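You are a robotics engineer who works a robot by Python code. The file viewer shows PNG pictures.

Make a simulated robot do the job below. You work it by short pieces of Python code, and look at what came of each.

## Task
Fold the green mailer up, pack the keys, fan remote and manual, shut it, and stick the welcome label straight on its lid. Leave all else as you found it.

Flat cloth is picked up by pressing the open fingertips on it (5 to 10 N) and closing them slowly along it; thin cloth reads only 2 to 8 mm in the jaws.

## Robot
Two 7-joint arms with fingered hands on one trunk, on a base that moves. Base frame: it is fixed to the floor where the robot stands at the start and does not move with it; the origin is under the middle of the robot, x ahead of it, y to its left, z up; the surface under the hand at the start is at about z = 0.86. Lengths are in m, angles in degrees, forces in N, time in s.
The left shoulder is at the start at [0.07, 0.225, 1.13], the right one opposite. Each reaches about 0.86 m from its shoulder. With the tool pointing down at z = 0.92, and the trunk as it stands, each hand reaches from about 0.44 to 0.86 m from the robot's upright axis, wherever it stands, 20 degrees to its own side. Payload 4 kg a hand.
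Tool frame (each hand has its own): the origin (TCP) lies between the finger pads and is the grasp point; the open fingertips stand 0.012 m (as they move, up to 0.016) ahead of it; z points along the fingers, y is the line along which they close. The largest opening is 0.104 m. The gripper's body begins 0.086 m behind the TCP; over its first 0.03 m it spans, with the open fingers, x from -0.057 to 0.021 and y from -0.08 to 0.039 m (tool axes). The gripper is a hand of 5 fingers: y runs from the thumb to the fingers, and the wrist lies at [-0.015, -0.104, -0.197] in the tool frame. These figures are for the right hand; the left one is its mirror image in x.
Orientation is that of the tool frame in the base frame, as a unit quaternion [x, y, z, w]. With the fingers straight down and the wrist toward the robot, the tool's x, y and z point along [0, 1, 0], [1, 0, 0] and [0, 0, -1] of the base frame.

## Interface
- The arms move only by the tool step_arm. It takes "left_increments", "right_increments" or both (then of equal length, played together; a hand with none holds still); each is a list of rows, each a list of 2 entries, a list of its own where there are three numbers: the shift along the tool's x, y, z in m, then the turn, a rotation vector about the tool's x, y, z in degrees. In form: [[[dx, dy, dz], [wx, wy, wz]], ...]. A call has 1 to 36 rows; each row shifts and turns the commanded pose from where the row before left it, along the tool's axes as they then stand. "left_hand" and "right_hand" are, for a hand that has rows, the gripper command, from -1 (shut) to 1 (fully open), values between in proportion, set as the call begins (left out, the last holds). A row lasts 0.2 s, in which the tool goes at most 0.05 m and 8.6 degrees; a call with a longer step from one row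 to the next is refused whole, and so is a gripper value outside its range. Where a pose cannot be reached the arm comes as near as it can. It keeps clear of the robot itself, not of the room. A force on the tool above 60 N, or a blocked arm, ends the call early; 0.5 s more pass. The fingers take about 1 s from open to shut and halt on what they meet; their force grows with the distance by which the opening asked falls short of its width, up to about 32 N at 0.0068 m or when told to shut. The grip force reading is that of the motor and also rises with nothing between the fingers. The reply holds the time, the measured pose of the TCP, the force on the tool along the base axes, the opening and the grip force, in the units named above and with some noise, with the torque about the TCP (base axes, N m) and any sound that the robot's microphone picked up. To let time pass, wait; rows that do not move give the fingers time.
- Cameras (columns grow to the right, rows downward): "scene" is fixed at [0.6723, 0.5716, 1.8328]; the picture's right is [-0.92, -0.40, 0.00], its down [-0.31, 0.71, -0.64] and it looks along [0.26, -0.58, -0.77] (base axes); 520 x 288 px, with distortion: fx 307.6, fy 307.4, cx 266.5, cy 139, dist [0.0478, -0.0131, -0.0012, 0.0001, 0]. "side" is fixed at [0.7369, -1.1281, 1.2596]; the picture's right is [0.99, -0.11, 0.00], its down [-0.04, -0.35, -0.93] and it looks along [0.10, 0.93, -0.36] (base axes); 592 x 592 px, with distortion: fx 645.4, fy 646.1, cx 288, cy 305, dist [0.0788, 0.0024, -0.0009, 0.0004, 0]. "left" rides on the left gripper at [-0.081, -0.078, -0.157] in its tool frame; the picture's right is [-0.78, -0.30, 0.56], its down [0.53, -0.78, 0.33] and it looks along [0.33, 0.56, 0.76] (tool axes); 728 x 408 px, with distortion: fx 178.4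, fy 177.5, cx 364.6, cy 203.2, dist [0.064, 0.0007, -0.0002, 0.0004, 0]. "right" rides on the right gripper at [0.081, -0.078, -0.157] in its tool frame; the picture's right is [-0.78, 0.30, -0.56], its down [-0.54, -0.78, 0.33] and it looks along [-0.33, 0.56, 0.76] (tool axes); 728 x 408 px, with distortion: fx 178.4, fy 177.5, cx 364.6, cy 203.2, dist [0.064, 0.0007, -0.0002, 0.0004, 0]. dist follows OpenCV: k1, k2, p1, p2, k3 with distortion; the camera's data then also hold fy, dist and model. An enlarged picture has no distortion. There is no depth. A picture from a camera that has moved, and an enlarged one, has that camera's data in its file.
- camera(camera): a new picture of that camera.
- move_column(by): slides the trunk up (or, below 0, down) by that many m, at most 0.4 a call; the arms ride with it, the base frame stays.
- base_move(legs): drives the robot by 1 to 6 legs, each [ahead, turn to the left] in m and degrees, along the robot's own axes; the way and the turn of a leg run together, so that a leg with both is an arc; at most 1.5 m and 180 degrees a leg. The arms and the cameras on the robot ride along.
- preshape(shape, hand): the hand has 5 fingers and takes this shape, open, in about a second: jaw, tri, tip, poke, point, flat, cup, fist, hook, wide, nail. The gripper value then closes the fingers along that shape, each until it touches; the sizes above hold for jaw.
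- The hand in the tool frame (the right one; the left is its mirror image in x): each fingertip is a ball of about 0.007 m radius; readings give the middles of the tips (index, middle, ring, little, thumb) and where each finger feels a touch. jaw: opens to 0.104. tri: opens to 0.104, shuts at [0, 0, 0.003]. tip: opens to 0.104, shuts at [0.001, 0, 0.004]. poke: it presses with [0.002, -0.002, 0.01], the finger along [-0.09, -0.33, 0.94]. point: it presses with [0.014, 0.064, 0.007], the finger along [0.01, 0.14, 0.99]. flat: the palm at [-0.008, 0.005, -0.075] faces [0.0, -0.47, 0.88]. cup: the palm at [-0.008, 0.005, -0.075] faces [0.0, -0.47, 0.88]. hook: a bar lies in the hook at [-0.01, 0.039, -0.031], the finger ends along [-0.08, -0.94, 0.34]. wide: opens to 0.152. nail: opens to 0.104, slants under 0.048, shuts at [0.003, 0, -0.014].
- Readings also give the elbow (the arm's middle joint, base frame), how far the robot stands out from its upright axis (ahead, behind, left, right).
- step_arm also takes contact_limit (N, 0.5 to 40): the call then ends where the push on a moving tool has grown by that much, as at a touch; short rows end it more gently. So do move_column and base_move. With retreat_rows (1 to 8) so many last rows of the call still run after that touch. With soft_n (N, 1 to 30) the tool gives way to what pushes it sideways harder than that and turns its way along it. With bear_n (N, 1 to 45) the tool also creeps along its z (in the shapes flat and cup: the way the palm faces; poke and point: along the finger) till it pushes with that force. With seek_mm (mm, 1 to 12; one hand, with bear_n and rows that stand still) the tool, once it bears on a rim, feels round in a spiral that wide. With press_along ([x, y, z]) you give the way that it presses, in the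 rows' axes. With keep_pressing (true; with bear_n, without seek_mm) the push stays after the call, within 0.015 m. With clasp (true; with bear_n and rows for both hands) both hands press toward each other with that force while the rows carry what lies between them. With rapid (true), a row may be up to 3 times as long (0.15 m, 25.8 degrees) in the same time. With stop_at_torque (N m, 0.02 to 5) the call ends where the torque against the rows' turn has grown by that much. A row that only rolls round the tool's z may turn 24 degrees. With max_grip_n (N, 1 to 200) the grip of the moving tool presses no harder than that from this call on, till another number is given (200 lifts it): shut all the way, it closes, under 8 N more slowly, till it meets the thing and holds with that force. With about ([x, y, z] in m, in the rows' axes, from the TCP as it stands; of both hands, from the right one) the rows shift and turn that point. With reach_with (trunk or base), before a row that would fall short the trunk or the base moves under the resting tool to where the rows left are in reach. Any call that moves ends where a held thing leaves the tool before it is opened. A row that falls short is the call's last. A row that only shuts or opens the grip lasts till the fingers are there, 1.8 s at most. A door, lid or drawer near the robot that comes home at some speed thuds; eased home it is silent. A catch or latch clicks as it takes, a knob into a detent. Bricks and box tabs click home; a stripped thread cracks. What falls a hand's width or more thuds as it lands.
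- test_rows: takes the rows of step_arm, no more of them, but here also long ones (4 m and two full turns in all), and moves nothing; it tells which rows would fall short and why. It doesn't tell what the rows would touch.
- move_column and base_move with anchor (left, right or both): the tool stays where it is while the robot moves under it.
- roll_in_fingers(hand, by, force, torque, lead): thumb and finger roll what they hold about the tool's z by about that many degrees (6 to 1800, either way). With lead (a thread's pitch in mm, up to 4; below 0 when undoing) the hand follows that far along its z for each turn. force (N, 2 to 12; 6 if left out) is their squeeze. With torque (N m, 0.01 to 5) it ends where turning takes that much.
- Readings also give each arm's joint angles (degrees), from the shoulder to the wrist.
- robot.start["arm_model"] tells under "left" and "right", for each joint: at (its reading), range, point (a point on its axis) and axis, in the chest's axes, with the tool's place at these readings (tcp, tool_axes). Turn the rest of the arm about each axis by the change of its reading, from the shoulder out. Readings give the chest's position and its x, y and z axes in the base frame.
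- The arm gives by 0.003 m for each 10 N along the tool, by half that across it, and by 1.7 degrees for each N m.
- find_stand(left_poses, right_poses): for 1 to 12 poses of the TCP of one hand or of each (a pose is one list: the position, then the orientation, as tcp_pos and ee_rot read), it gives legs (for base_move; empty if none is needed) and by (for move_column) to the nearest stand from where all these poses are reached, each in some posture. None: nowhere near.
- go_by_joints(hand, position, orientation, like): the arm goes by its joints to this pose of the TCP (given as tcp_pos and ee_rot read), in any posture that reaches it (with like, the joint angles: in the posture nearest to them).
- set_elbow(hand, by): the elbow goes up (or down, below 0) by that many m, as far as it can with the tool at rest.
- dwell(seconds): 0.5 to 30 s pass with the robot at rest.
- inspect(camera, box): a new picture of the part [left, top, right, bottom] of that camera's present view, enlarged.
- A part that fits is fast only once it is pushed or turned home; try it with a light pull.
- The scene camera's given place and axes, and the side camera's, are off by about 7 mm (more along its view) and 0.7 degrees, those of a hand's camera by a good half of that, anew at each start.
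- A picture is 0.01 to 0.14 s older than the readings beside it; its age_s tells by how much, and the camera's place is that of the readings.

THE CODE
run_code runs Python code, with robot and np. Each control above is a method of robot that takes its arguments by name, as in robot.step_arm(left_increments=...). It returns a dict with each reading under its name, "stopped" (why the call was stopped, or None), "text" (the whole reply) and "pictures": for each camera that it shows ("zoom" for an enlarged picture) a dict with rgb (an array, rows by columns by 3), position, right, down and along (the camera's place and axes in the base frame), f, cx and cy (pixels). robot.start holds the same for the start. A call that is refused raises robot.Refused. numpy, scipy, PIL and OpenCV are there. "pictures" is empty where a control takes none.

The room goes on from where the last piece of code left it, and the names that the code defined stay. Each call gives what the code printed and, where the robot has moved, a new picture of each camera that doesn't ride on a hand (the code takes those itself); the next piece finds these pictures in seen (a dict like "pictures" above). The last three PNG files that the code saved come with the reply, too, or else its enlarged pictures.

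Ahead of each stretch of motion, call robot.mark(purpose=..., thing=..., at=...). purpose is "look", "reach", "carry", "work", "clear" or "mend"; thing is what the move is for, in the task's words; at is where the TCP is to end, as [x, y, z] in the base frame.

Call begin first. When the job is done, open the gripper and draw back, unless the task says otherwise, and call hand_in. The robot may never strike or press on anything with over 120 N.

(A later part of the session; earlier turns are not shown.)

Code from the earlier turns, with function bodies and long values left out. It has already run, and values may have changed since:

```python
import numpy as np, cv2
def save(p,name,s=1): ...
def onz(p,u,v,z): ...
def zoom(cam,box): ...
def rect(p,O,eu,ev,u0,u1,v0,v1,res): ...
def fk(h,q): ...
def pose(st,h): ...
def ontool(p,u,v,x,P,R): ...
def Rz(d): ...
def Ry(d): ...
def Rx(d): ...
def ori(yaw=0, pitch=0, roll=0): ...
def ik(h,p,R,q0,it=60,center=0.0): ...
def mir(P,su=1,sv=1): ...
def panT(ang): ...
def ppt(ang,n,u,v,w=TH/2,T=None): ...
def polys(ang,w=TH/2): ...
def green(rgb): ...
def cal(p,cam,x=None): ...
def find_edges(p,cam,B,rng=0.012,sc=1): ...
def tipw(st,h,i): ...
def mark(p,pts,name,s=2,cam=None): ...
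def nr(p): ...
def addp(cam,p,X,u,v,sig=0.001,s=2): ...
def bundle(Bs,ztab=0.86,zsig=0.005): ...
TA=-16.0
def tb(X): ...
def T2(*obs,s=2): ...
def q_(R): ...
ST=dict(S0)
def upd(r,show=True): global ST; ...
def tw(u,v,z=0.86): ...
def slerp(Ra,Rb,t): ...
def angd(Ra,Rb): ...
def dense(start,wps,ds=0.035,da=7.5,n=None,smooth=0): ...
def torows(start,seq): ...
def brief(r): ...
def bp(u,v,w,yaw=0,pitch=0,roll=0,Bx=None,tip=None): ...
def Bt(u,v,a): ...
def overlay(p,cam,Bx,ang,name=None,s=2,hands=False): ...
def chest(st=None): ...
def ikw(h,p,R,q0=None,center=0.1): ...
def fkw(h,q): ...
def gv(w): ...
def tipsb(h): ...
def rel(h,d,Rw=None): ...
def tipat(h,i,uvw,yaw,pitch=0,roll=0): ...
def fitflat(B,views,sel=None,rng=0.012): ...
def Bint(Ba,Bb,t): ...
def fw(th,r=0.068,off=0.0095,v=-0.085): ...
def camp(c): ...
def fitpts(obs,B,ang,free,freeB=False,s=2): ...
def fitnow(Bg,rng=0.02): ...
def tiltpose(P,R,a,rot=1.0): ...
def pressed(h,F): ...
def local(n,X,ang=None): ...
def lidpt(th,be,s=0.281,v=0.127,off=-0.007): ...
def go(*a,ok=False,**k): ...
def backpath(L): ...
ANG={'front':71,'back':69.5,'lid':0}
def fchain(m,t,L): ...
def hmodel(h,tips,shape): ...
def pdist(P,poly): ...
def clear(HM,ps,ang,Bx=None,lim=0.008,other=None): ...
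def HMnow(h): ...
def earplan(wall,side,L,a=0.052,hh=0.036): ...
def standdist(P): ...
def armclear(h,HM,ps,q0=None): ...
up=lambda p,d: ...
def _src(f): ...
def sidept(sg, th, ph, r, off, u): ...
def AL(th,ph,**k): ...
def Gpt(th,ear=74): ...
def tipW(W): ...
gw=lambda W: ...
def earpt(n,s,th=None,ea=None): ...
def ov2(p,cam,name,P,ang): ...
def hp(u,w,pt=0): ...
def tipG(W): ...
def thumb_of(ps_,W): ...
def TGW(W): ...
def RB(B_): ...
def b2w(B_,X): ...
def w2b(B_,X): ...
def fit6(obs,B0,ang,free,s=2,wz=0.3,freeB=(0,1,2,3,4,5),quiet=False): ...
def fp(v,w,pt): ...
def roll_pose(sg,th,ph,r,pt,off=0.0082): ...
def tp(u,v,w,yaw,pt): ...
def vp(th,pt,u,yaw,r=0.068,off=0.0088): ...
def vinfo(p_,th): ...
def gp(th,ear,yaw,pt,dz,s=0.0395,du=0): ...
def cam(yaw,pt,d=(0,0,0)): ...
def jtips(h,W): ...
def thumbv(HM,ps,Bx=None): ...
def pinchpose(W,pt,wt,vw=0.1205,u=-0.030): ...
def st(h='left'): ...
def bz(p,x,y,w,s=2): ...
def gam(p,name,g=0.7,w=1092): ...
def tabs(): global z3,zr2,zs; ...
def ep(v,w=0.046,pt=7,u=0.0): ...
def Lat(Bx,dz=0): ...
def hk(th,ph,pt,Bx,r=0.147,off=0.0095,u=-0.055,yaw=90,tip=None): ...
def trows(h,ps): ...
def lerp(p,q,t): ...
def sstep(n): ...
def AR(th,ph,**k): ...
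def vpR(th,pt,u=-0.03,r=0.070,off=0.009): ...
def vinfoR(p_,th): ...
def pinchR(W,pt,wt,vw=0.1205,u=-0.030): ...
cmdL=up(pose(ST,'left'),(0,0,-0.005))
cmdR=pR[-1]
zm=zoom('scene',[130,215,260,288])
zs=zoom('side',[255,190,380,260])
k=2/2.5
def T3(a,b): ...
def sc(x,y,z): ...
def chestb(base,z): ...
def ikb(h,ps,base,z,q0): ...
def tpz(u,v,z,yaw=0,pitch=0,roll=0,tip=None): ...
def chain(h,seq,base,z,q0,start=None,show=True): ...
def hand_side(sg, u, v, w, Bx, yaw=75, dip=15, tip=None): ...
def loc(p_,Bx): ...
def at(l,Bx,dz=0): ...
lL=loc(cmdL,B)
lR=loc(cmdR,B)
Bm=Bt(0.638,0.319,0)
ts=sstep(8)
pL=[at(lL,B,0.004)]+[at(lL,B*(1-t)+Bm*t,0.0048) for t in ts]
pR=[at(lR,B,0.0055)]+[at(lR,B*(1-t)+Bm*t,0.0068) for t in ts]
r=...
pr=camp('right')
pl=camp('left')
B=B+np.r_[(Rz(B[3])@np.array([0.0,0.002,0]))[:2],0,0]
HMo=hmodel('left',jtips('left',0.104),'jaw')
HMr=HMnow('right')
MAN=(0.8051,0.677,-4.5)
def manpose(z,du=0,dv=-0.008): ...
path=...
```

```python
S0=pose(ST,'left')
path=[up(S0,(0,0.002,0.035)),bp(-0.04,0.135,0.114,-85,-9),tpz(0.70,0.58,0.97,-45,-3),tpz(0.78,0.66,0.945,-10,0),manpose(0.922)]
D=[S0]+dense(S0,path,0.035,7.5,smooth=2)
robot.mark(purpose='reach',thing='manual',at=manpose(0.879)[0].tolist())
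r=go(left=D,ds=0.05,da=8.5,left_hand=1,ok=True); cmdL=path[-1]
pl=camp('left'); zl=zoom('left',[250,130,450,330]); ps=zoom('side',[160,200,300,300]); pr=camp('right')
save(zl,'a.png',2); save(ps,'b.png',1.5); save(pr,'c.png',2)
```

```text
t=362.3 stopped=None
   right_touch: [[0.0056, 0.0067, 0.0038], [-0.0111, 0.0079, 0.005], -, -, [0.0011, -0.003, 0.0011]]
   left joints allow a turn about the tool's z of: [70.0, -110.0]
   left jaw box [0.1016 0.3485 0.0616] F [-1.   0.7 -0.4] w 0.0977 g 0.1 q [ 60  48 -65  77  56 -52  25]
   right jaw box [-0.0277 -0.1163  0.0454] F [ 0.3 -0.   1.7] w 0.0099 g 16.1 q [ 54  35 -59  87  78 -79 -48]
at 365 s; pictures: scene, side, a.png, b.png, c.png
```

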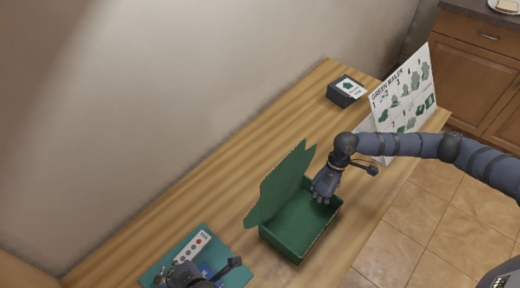

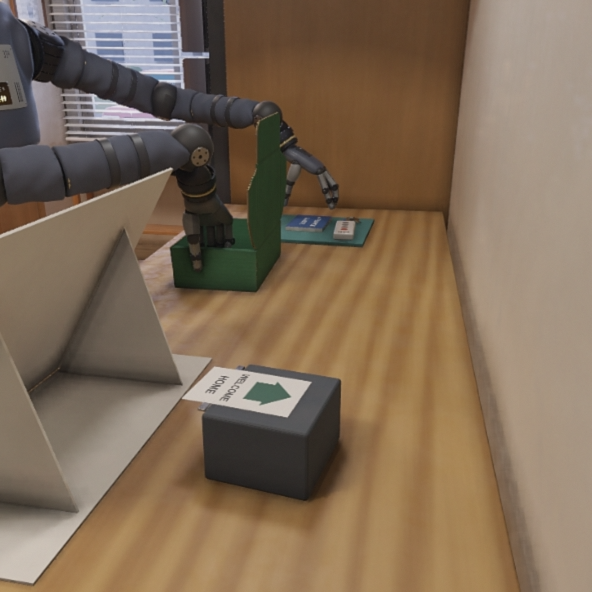

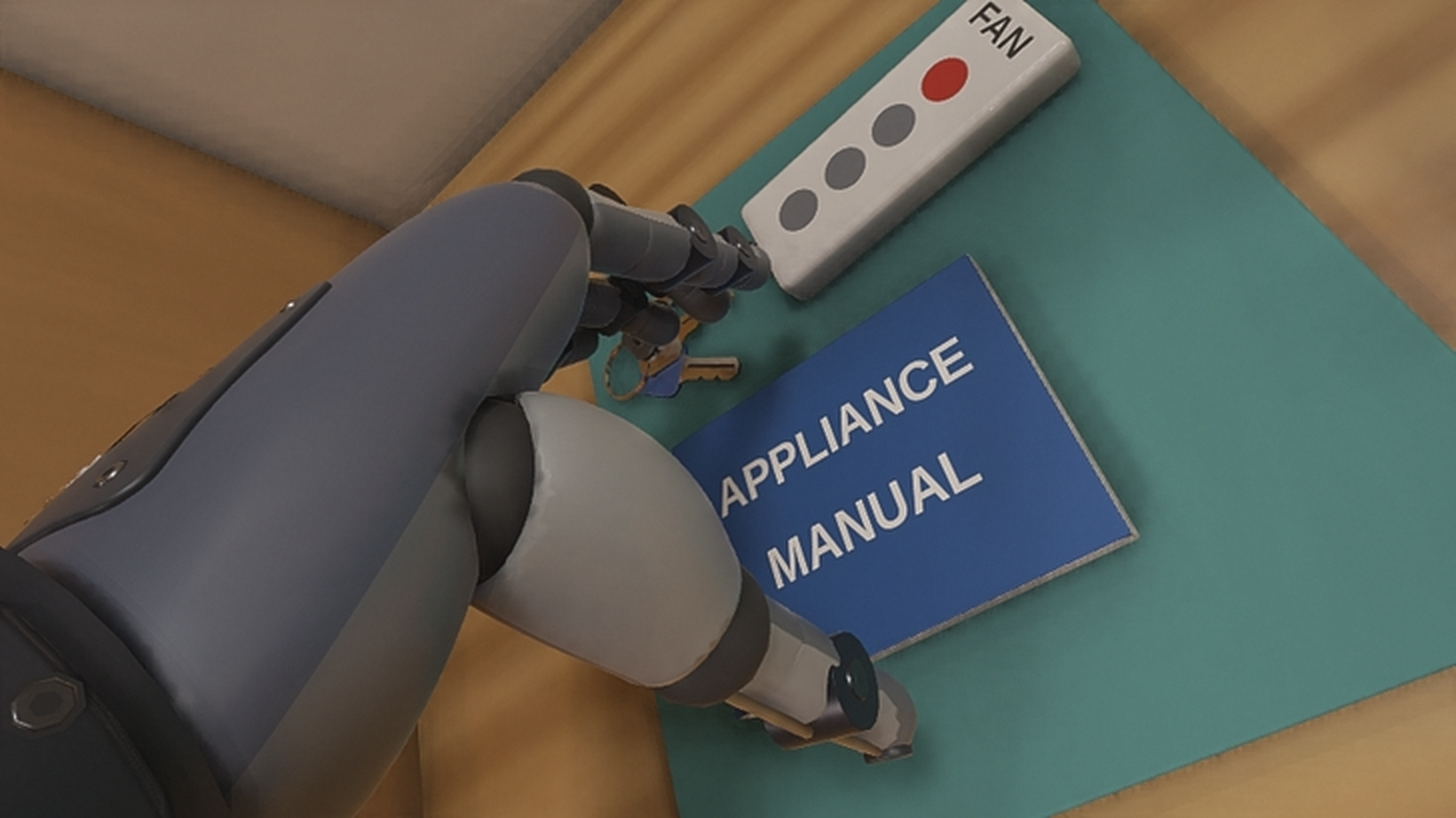

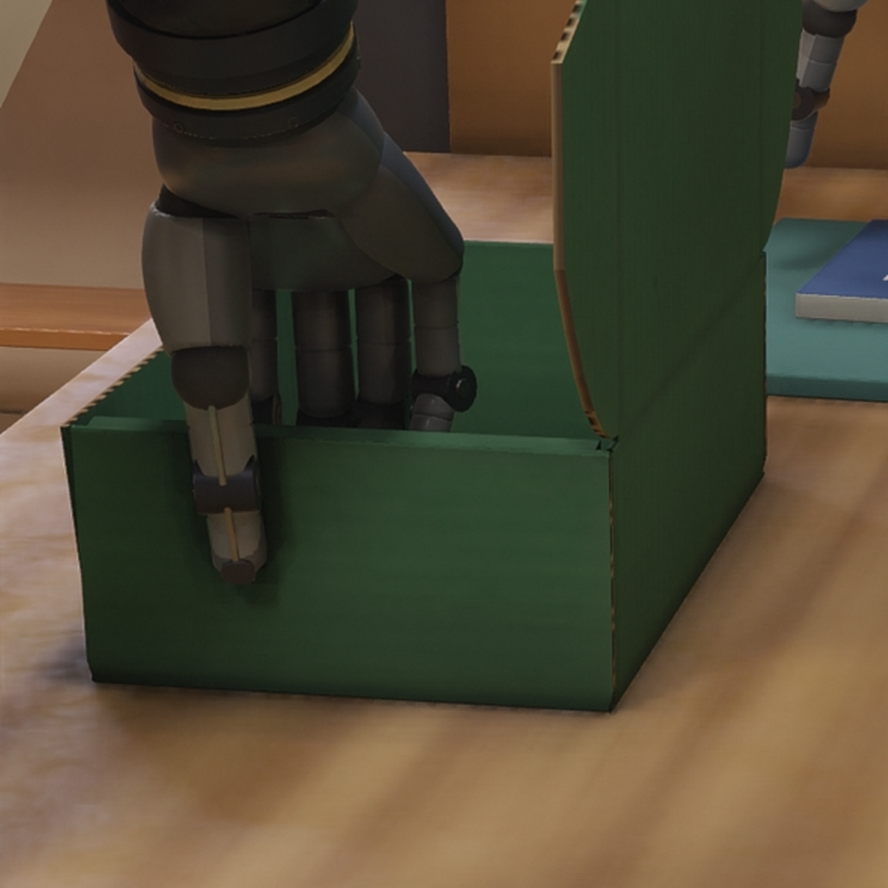

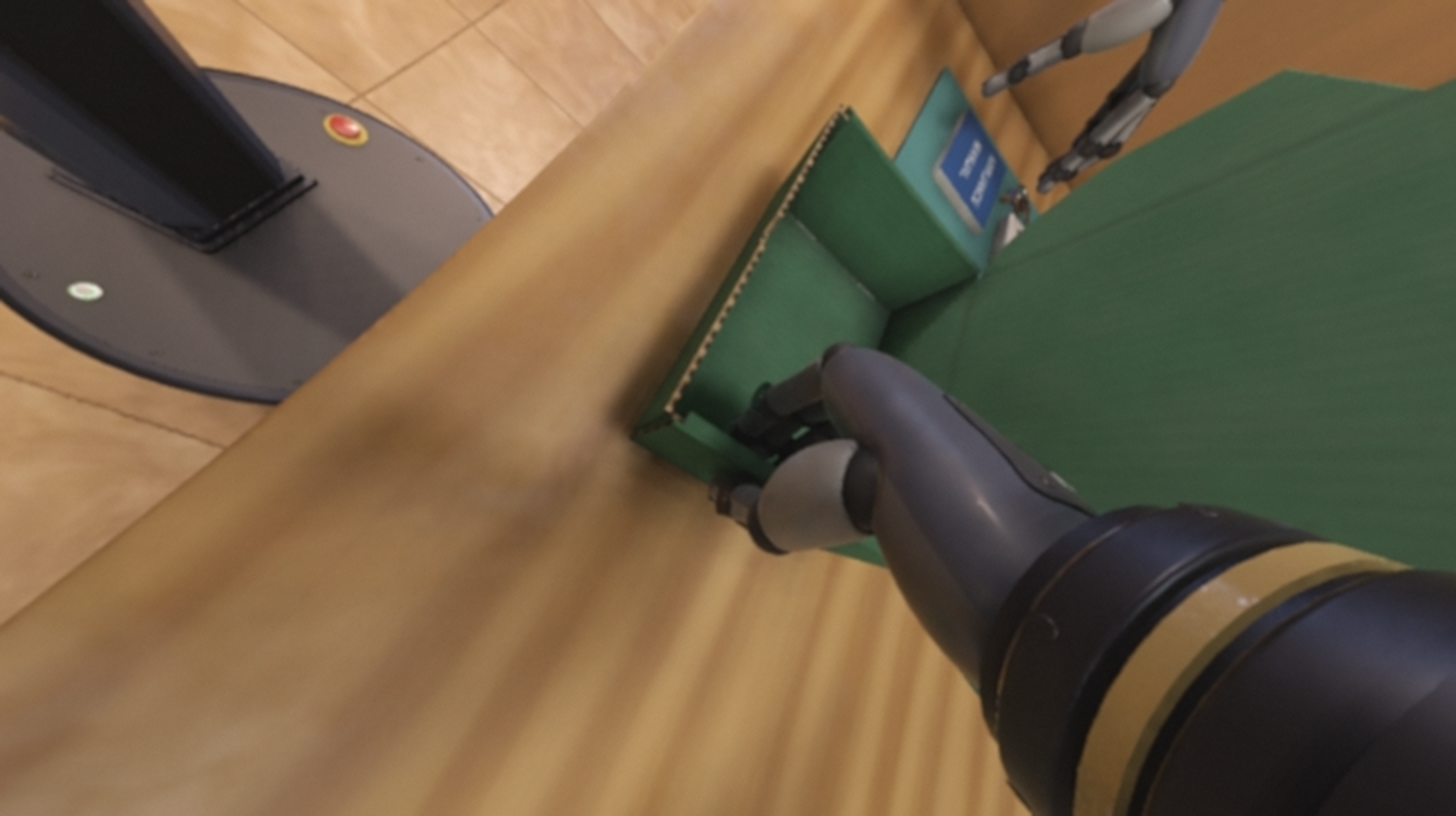

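```python
print(np.array(ST['left_fingertips']))
def lc(p,x,y,z,s=2): return tb(onz(cal(p,'left'),x/s-.5,y/s-.5,z))
print(lc(zl,968,255,0.8777),lc(zl,1130,532,0.8777),lc(zl,876,654,0.8777),lc(zl,675,447,0.8777))
for a,b in [((968,255),(741,455)),((1130,532),(933,675)),((945,79),(683,265)),((798,209),(528,430)),((738,368),(460,651))]:
    print(tb(T2(('left',zl,*a),('scene',zm,b[0]*k,b[1]*k))[0]))
for a,b in [((968,255),(638,624)),((1130,532),(289,603)),((945,79),(844,632)),((798,209),(858,568))]:
    print('side',tb(T2(('left',zl,*a),('side',zs,*b))[0]))
print([tb(tipw(ST,'left',i)) for i in range(5)])
```

```text
[[-0.0063  0.059   0.0032]
 [ 0.0106  0.058   0.0024]
 [ 0.028   0.0589 -0.0002]
 [ 0.0428  0.0574 -0.0187]
 [-0.0001 -0.0604  0.0014]]
[0.8429 0.6086 0.8777] [0.7546 0.6157 0.8777] [0.7598 0.6895 0.8777] [0.8527 0.7311 0.8777]
[0.8485 0.6098 0.8679]
[0.7572 0.6172 0.8677]
[0.9013 0.582  0.8805]
[0.8993 0.6478 0.8806]
[0.8711 0.702  0.8658]
side [0.8445 0.609  0.8777]
side [0.7553 0.6158 0.8782]
side [0.8987 0.5812 0.8851]
side [0.8965 0.6463 0.8852]
[array([0.8602, 0.6562, 0.9184]), array([0.8606, 0.6731, 0.9192]), array([0.8629, 0.6904, 0.9218]), array([0.8627, 0.7052, 0.9404]), array([0.7417, 0.6723, 0.9202])]
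at 365 s; pictures: none, as the robot has not moved
```

```python
Pm,Rm=pose(ST,'left'); t0=tb(Pm); print(t0)
g=tpz(0.8035,0.6625,0.8785,MAN[2])
r=go(left=[up(g,(0,0,0.012)),g],ds=0.018,quiet=True); cmdL=g; print(ST['left_wrist_force'],[tb(tipw(ST,'left',i)) for i in (0,1,4)])
r=robot.step_arm(left_increments=[[[0,0,0],[0,0,0]]]*2,left_hand=-1,max_grip_n=10); upd(r,False); brief(r); print([tb(tipw(ST,'left',i)) for i in (0,1,4)])
zl=zoom('left',[250,130,450,330]); save(zl,'a.png',2)
```

```text
[0.8019 0.6674 0.9216]
[-0.7, 0.1, 0.0] [array([0.8619, 0.6534, 0.8793]), array([0.8622, 0.6703, 0.8801]), array([0.7433, 0.6686, 0.8809])]
t=370.1 stopped=None
   left_mean force: [-0.11, 0.0, 0.36]
   left_touch: [[-0.0056, 0.047, 0.0035], [0.0113, 0.0466, 0.004], [0.0282, 0.0471, 0.0025], -, [-0.0018, -0.0424, 0.0038]]
   right_mean force: [0.5, -0.06, 1.91]
   right_touch: [[0.0064, 0.0064, 0.0056], [-0.0124, 0.0072, 0.0051], -, -, [0.0003, -0.0028, 0.0018]]
   left joints allow a turn about the tool's z of: [60.0, -110.0]
   left jaw box [0.1036 0.3452 0.0223] F [-0.5 -0.7  0.6] w 0.0856 g 9.8 q [ 57  45 -66  73  53 -49  26]
   right jaw box [-0.0293 -0.1175  0.0457] F [ 0.5 -0.2  1.4] w 0.0089 g 15.7 q [ 54  35 -59  88  79 -80 -47]
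[array([0.8551, 0.6545, 0.8791]), array([0.856 , 0.6709, 0.8786]), array([0.7552, 0.6671, 0.8799])]
at 370 s; pictures: scene, side, a.png
```

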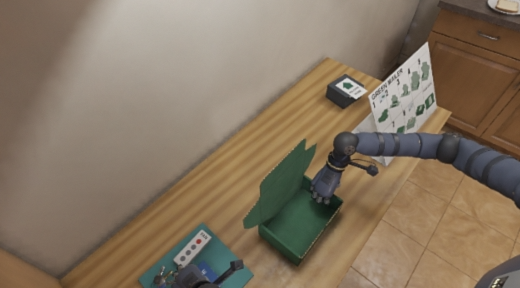

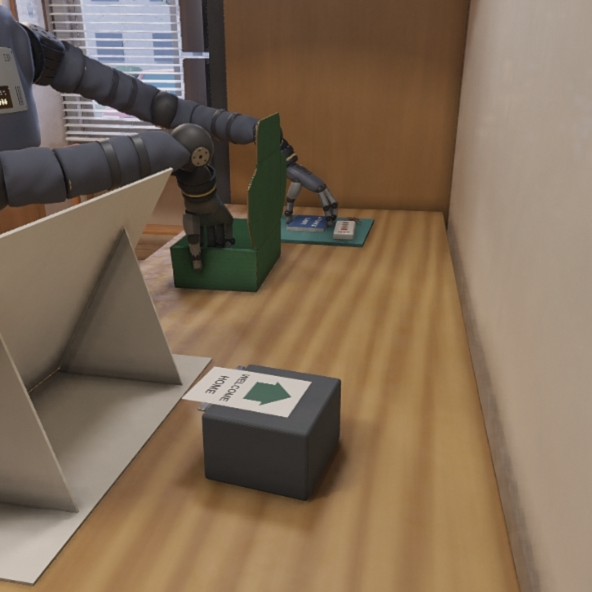

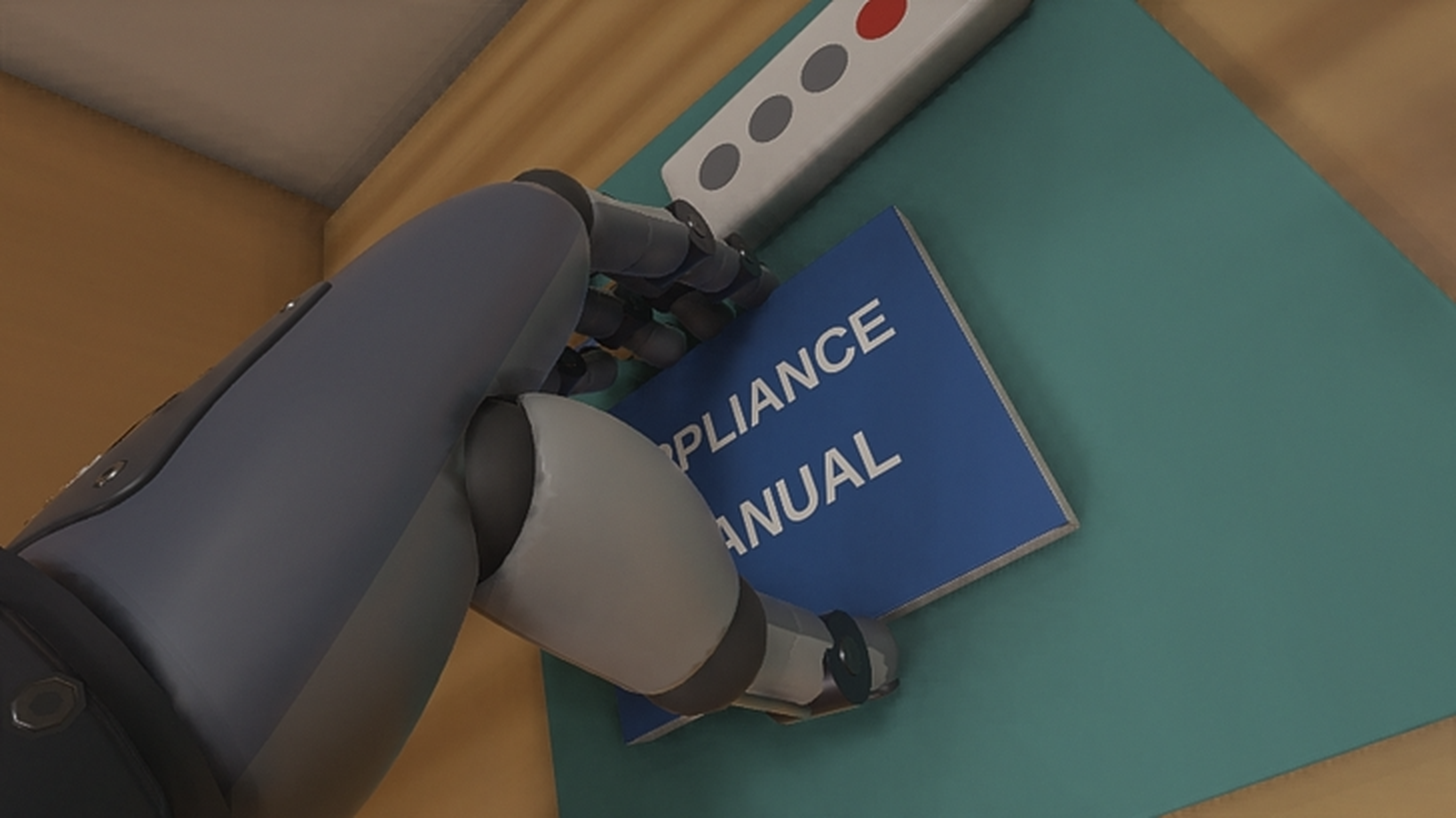

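```python
robot.mark(purpose='mend',thing='manual',at=rel('left',(0,0,-0.004))[0].tolist())
r=go(left=[rel('left',(0.001,0,-0.0042))],left_hand=gv(0.097),quiet=True,ok=True,still=1); print(ST['left_wrist_force'],[tb(tipw(ST,'left',i)) for i in (0,1,4)])
r=robot.step_arm(left_increments=[[[0,0,0],[0,0,0]]]*2,left_hand=-1,max_grip_n=10); upd(r,False); brief(r); print([tb(tipw(ST,'left',i)) for i in (0,1,4)], ST['chest position'])
zl=zoom('left',[250,130,450,330]); save(zl,'a.png',2)
```

```text
[-0.2, 0.6, 3.4] [array([0.8576, 0.6544, 0.8744]), array([0.8618, 0.6704, 0.8756]), array([0.7516, 0.6667, 0.8755])]
t=371.9 stopped=None
   left_mean force: [0.48, -0.13, 3.44]
   left_touch: [[-0.005, 0.0449, 0.0017], [0.009, 0.0536, 0.0114], -, -, [0.0002, -0.0461, 0.003]]
   right_mean force: [-0.48, 0.37, 1.33]
   right_touch: [[0.0059, 0.0068, 0.0047], [-0.0126, 0.0066, 0.0047], -, -, [0.0002, -0.0033, 0.0006]]
   left joints allow a turn about the tool's z of: [60.0, -110.0]
   left jaw box [0.1059 0.3447 0.0199] F [1.6 0.2 4. ] w 0.0895 g 0.1 q [ 56  45 -65  73  52 -48  26]
   right jaw box [-0.0303 -0.1176  0.045 ] F [-1.   1.2  1.3] w 0.0089 g 16.1 q [ 54  35 -59  88  79 -80 -47]
[array([0.8584, 0.654 , 0.8753]), array([0.8594, 0.6705, 0.8764]), array([0.753, 0.667, 0.877])] [0.2273, 0.2871, 1.251]
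at 372 s; pictures: scene, side, a.png
```

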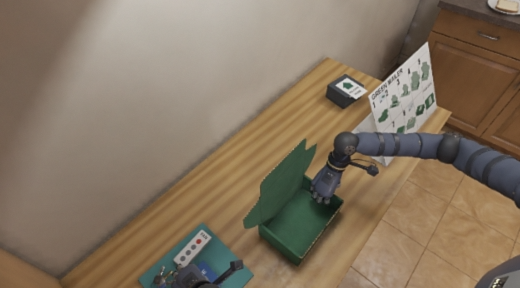

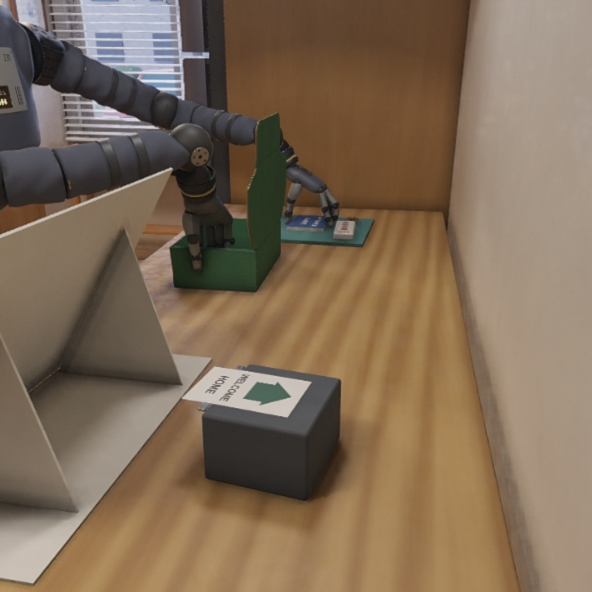

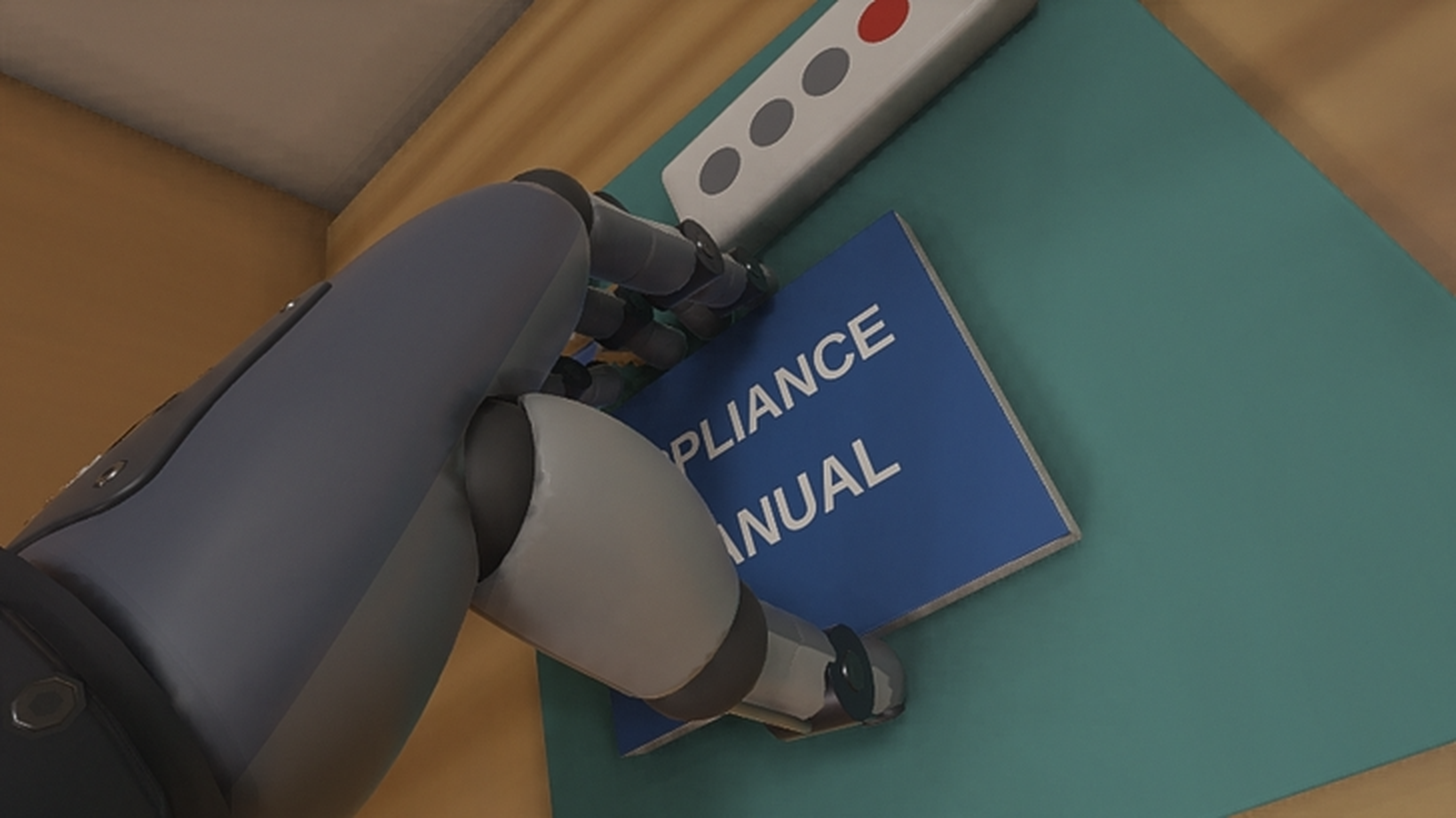

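```python
r=go(left=[rel('left',(0,0,0.0012))],left_hand=-1,max_grip_n=12,still=2,ok=True); print([tb(tipw(ST,'left',i)) for i in (0,1,2,4)])
```

```text
t=372.8 stopped=None
   left_mean force: [-0.41, -0.24, 2.92]
   left_touch: [[-0.0069, 0.0476, 0.0019], [0.0096, 0.0504, 0.008], [0.028, 0.0456, 0.0023], -, [-0.0011, -0.0431, 0.0021]]
   right_mean force: [-0.12, -0.04, 1.49]
   right_touch: [[0.0072, 0.0072, 0.0047], [-0.0113, 0.0068, 0.0054], -, -, [-0.0002, -0.0029, 0.001]]
   left joints allow a turn about the tool's z of: [60.0, -110.0]
   left jaw box [0.106  0.3447 0.0192] F [ 0.7 -0.1  3.5] w 0.0883 g 11.8 q [ 56  45 -65  73  53 -48  26]
   right jaw box [-0.0303 -0.1175  0.045 ] F [-0.9  0.5  1.4] w 0.0089 g 16.7 q [ 54  35 -59  88  79 -80 -47]
[array([0.8585, 0.6541, 0.8743]), array([0.8594, 0.6707, 0.8765]), array([0.8595, 0.6874, 0.8796]), array([0.7564, 0.6665, 0.8757])]
at 373 s; pictures: scene, side
```

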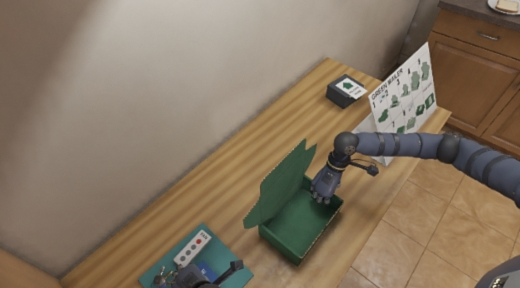

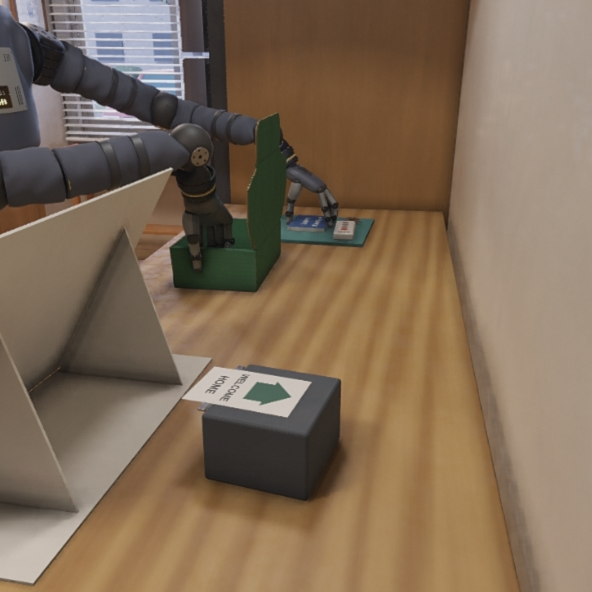

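```python
def heldclear(ps,box_c,box_h,ang,lim=0.015):
    g=np.array([[a,b,c] for a in np.linspace(-1,1,9) for b in np.linspace(-1,1,7) for c in (-1,1)])*box_h+box_c
    return clear((np.array(['held']*len(g)),g,np.zeros(len(g))),ps,ang,lim=lim,other=(HMr,pose(ST,'right')))
HMl=HMnow('left'); HMr=HMnow('right'); S0=pose(ST,'left')
over=bp(-0.004,-0.001,0.112,0,0)
path=[up(S0,(0,0,0.012)),up(S0,(-0.008,0,0.05)),tpz(0.715,0.625,0.975,-3),tpz(0.685,0.50,0.982,0),tpz(0.69,0.38,0.98,0),over]
D=dense(S0,path[:1],0.006,7)+dense(path[0],path[1:],0.035,7.5,smooth=2)
mc=np.array([0.012,0,0.006]); mh=np.array([0.062,0.045,0.0055])
bad=False
for p_ in D+[bp(-0.003,-0.001,0.05,0,0),bp(-0.003,-0.001,0.015,0,0)]: print(tb(p_[0]),clear(HMl,p_,ANG,lim=0.015,other=(HMr,pose(ST,'right'))),'|',heldclear(p_,mc,mh,ANG))
print(trows('left',path+[bp(-0.003,-0.001,0.015,0,0)])[:200])
```

```text
[0.8062 0.6635 0.8852] index3-table:13 thumb3-table:14 | held-table:13
[0.8062 0.6635 0.8912]  | 
[0.7944 0.6607 0.9212]  | 
[0.7726 0.6516 0.9424]  | 
[0.7449 0.6389 0.9585]  | 
[0.7214 0.6209 0.9709]  | 
[0.7077 0.5929 0.9766]  | 
[0.6992 0.5594 0.9787]  | 
[0.6917 0.5255 0.9804]  | 
[0.6872 0.4913 0.9814]  | 
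[0.6868 0.4567 0.9813]  | 
[0.6883 0.4219 0.9807]  | 
[0.69   0.3872 0.9793]  | 
[0.6923 0.3527 0.9763]  | 
[0.6951 0.3182 0.972 ] middle1-lid:12 middle2-lid:12 middle3-lid:13 | held-hand:-2
[0.6961 0.3182 0.91  ] middle1-lid:11 middle2-lid:11 middle2-back:11 middle3-back:12 middle1-back:14 | held-hand:11
[0.6961 0.3182 0.875 ] index3-floor:-0 thumb3-floor:1 middle3-floor:2 index3-table:3 thumb3-table:4 middle3-table:5 ring3-floor:5 ring3-table:8 middle1-back:10 middle2-back:10 middle3-back:12 thumb3-front:15 | held-floor:1 held-table:4
every row is in reach
left fingertips at the last pose, as now bent (base frame): [[0.806, 0.094, 0.871], [0.81, 0.11, 0.872], [0.813, 0.127, 0.876], [0.817, 0.141, 0.891], [0.709, 0.127, 0.874]]
at 373 s; pictures: scene, side
```

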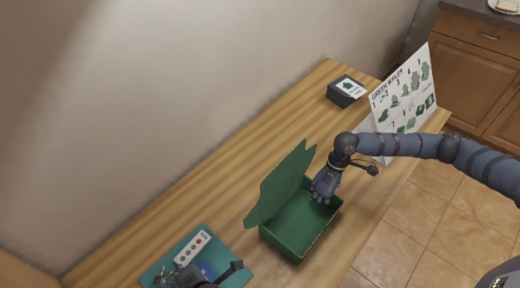

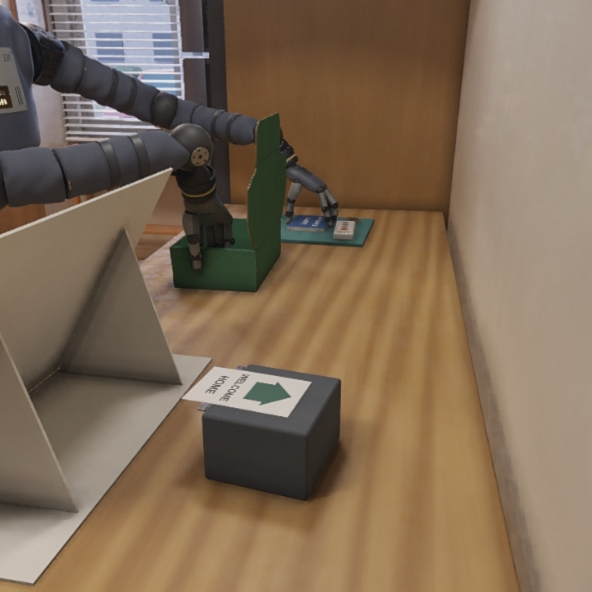

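```python
over=bp(-0.005,0.016,0.108,0,0)
path=[up(S0,(0,0,0.012)),up(S0,(-0.008,0,0.05)),tpz(0.715,0.625,0.975,-3),tpz(0.685,0.50,0.982,0),tpz(0.69,0.38,0.98,0),over,bp(-0.004,0.010,0.065,0,0),bp(-0.003,0.005,0.032,0,0)]
D=dense(S0,path[:1],0.006,7)+dense(path[0],path[1:6],0.033,7.5,smooth=2)+dense(over,path[6:],0.02,7)
robot.mark(purpose='carry',thing='manual',at=bp(-0.003,0.005,0.015)[0].tolist())
r=go(left=D,ds=0.05,da=8.5,ok=True); cmdL=path[-1]; print(tipsb('left'))
pl=camp('left'); pr=camp('right'); overlay(pl,'left',B,ANG,'a.png'); save(pr,'b.png',2)
```

```text
t=377.6 stopped=None
   left_touch: [[-0.0057, 0.0467, 0.0024], [0.0115, 0.0452, 0.0044], [0.0275, 0.0454, 0.0039], -, [-0.0003, -0.044, 0.0019]]
   right_touch: [[0.0068, 0.0063, 0.0042], [-0.0122, 0.007, 0.0054], -, -, [0.001, -0.0028, 0.0011]]
   left joints allow a turn about the tool's z of: [140.0, -70.0]
   left jaw box [-0.0035  0.0055  0.0337] F [-0.2  0.2 -1. ] w 0.0893 g 12.2 q [ 58  14 -78  92  25 -82  74]
   right jaw box [-0.0293 -0.1163  0.0464] F [ 1.1 -0.3  1.9] w 0.0089 g 15.8 q [ 54  35 -59  88  79 -80 -47]
[[ 0.0484 -0.001   0.0281]
 [ 0.0474  0.0172  0.0296]
 [ 0.0464  0.0334  0.0325]
 [ 0.0467  0.0483  0.048 ]
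 [-0.0528  0.0057  0.032 ]]
at 378 s; pictures: scene, side, a.png, b.png
```

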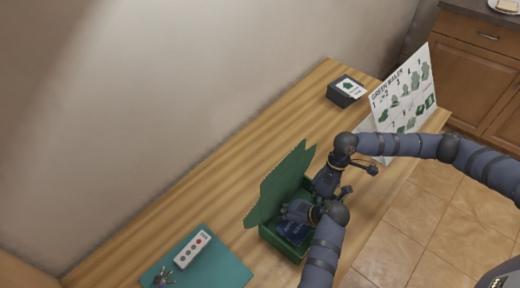

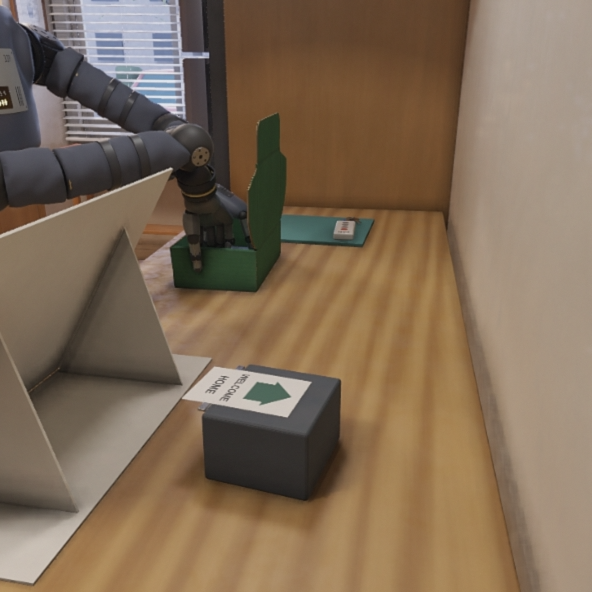

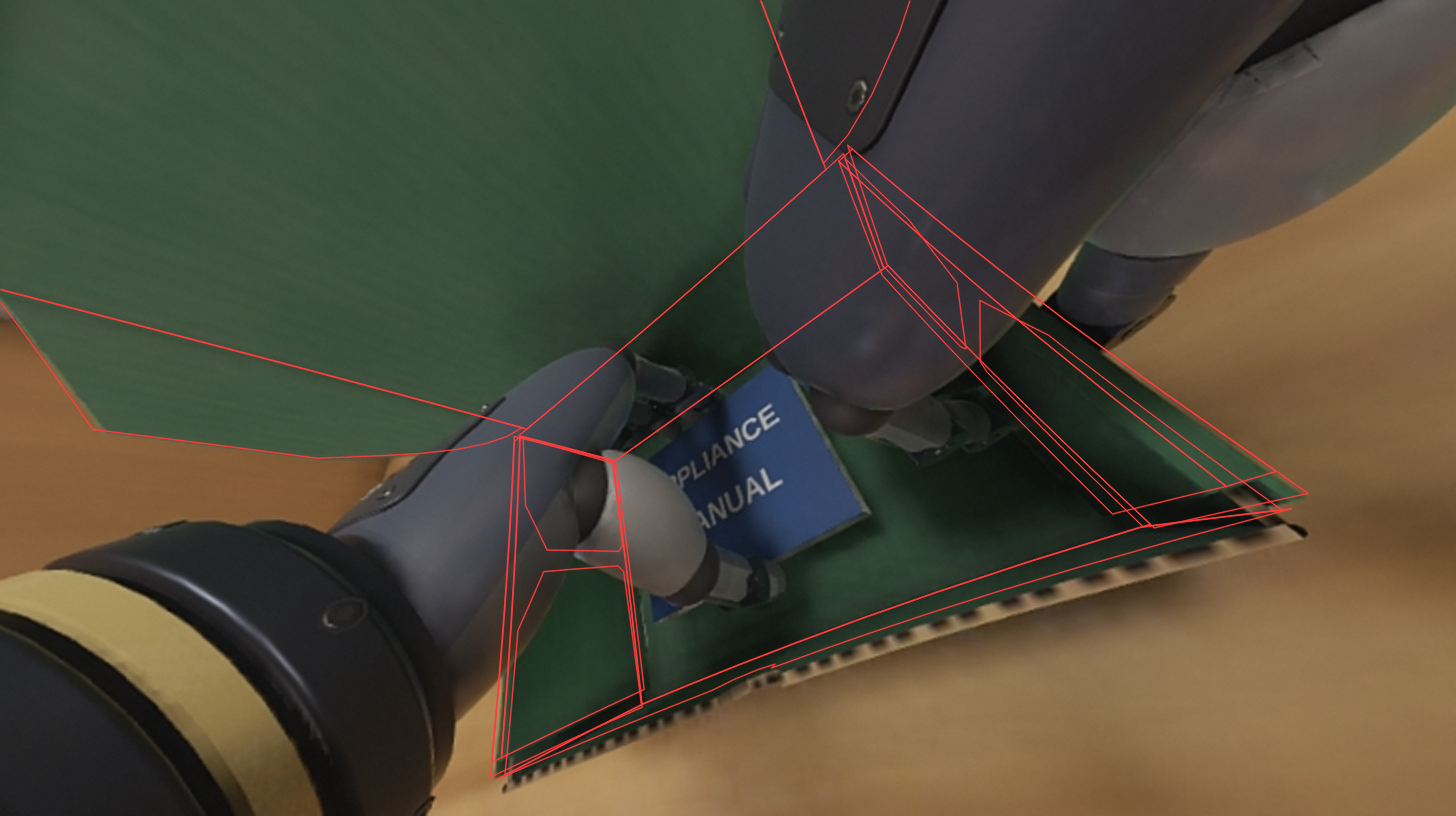

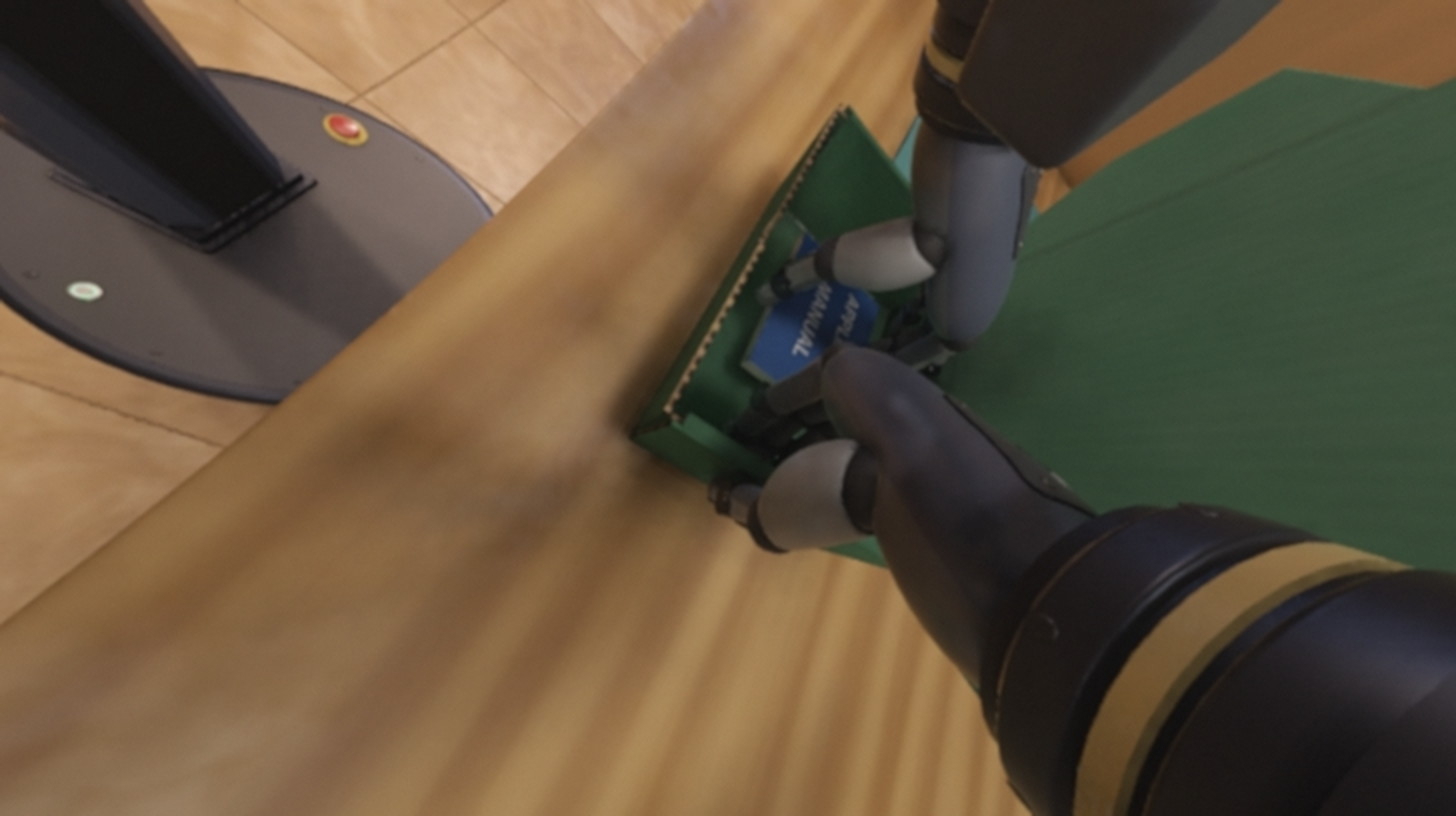

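```python
r=go(left=[rel('left',(0,0,-0.012)),rel('left',(0,0,-0.0215))],ds=0.006,contact_limit=2.5); print(tipsb('left'))
S0=pose(ST,'left')
REM=(0.8975,0.609,2.0)
def rempose(z,dv=-0.006): return tpz(REM[0],REM[1]+dv,z,REM[2])
path=[up(S0,(0,0.004,0.05)),bp(-0.012,0.03,0.112,0,0),tpz(0.685,0.50,0.98,0),tpz(0.74,0.62,0.97,0),tpz(0.86,0.655,0.945,2),rempose(0.915)]
HMo=hmodel('left',jtips('left',0.10),'jaw'); HMr=HMnow('right')
D=[S0]+dense(S0,path[:1],0.025,7)+dense(path[0],path[1:],0.04,7.5,smooth=2)
for p_ in D: print(tb(p_[0]),clear(HMo,p_,ANG,lim=0.015,other=(HMr,pose(ST,'right'))))
```

```text
t=379.2 stopped=stopped in row 4 (left hand): the force on the tool changed by as much as was asked; the commanded pose now lies on the row's line, as far along as the tool got
   left_touch: [[-0.0061, 0.0455, 0.004], [0.0108, 0.0466, 0.0037], [0.0277, 0.0457, 0.0027], -, [-0.0004, -0.0434, 0.0018]]
   right_touch: [[0.0069, 0.0067, 0.0047], [-0.0122, 0.0063, 0.0056], -, -, [0.0004, -0.003, 0.0011]]
   left joints allow a turn about the tool's z of: [140.0, -70.0]
   stopped in row 4 (left hand): the force on the tool changed by as much as was asked; the commanded pose now lies on the row's line, as far along as the tool got
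   left jaw box [-0.003   0.0035  0.0153] F [-0.6 -0.4  0.3] w 0.0889 g 11.9 q [ 57  14 -79  90  23 -81  74]
   right jaw box [-0.0295 -0.1164  0.0465] F [ 0.4 -0.3  1. ] w 0.0089 g 16.4 q [ 54  35 -59  88  79 -80 -47]
[[ 0.049  -0.003   0.0097]
 [ 0.048   0.0152  0.0112]
 [ 0.0467  0.0316  0.0155]
 [ 0.0473  0.0463  0.0297]
 [-0.0524  0.0028  0.0131]]
[0.6961 0.3227 0.8753] middle3-floor:1 index3-floor:2 thumb3-floor:3 middle3-table:4 ring3-floor:5 index3-table:5 thumb3-table:6 thumb3-front:7 ring3-table:8 middle2-back:9 middle3-back:9 middle1-back:10 thumb2-front:11 ring2-back:13 ring3-back:13 index3-back:14
[0.6961 0.324  0.892 ] thumb3-front:7 middle2-back:9 middle3-back:10 middle1-back:10 thumb2-front:11 middle1-lid:11 middle2-lid:11 ring2-back:13 ring3-back:14 index3-back:14
[0.6961 0.3253 0.9086] thumb3-front:8 middle2-back:9 middle3-back:10 middle2-lid:10 middle1-lid:10 thumb2-front:12 middle1-back:13 ring2-back:13 ring3-back:14 index3-back:15
[0.6961 0.3267 0.9253] thumb3-front:8 middle2-lid:9 middle2-back:9 middle3-lid:10 middle3-back:10 middle1-lid:11 ring2-lid:13 thumb2-front:14 ring3-back:14 ring3-lid:14 ring2-back:14 index3-back:15
[0.6906 0.3464 0.9542] thumb3-front:11
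[0.6874 0.375  0.9702] 
[0.6863 0.411  0.9753] 
[0.6857 0.4491 0.9773] 
[0.6879 0.4866 0.9785] 
[0.6969 0.5227 0.9777] 
[0.7114 0.5576 0.9752] 
[0.7282 0.591  0.9721] 
[0.7511 0.6172 0.9676] 
[0.7829 0.6325 0.9611] 
[0.8189 0.643  0.9536] 
[0.8514 0.6452 0.9442] 
[0.8767 0.6296 0.9309] 
[0.8975 0.603  0.915 ]
at 379 s; pictures: scene, side
```

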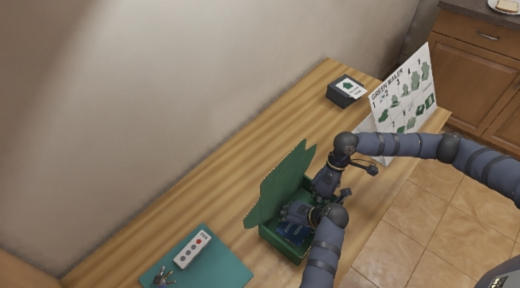

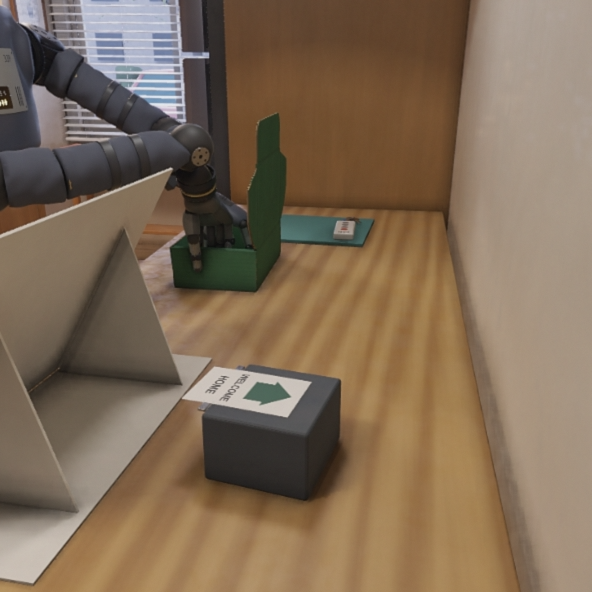

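```python
robot.mark(purpose='clear',thing='manual',at=path[0][0].tolist())
r=go(left=[S0,S0,up(S0,(0,0.001,0.015)),path[0]],ds=0.02,left_hand=gv(0.102),ok=True,quiet=True); print(r['stopped'],ST['left_gripper_width'])
robot.mark(purpose='reach',thing='fan remote',at=rempose(0.88)[0].tolist())
S1=pose(ST,'left')
r=go(left=dense(S1,path[1:],0.042,7.5,smooth=2),ds=0.05,da=8.5,left_hand=gv(0.068),ok=True)
zl=zoom('left',[250,130,450,330]); save(zl,'a.png',2); pr=camp('right'); save(pr,'b.png',2)
print([tb(tipw(ST,'left',i)) for i in (0,1,2,4)])
```

```text
None 0.101
t=385.2 stopped=None
   right_touch: [[0.006, 0.007, 0.0047], [-0.0104, 0.0068, 0.0045], -, -, [0.0009, -0.0027, 0.0013]]
   left joints allow a turn about the tool's z of: [30.0, -50.0]
   left jaw box [0.1964 0.2834 0.0561] F [-0.3  0.2 -0.4] w 0.0683 g 0.0 q [ 68  24 -66  47  50 -52  26]
   right jaw box [-0.0294 -0.116   0.0464] F [-1.1  0.7  1.1] w 0.0088 g 15.7 q [ 54  35 -59  88  79 -80 -47]
[array([0.9374, 0.5969, 0.9117]), array([0.937 , 0.614 , 0.9117]), array([0.9359, 0.6314, 0.9159]), array([0.8535, 0.5998, 0.9131])]
at 385 s; pictures: scene, side, a.png, b.png
```

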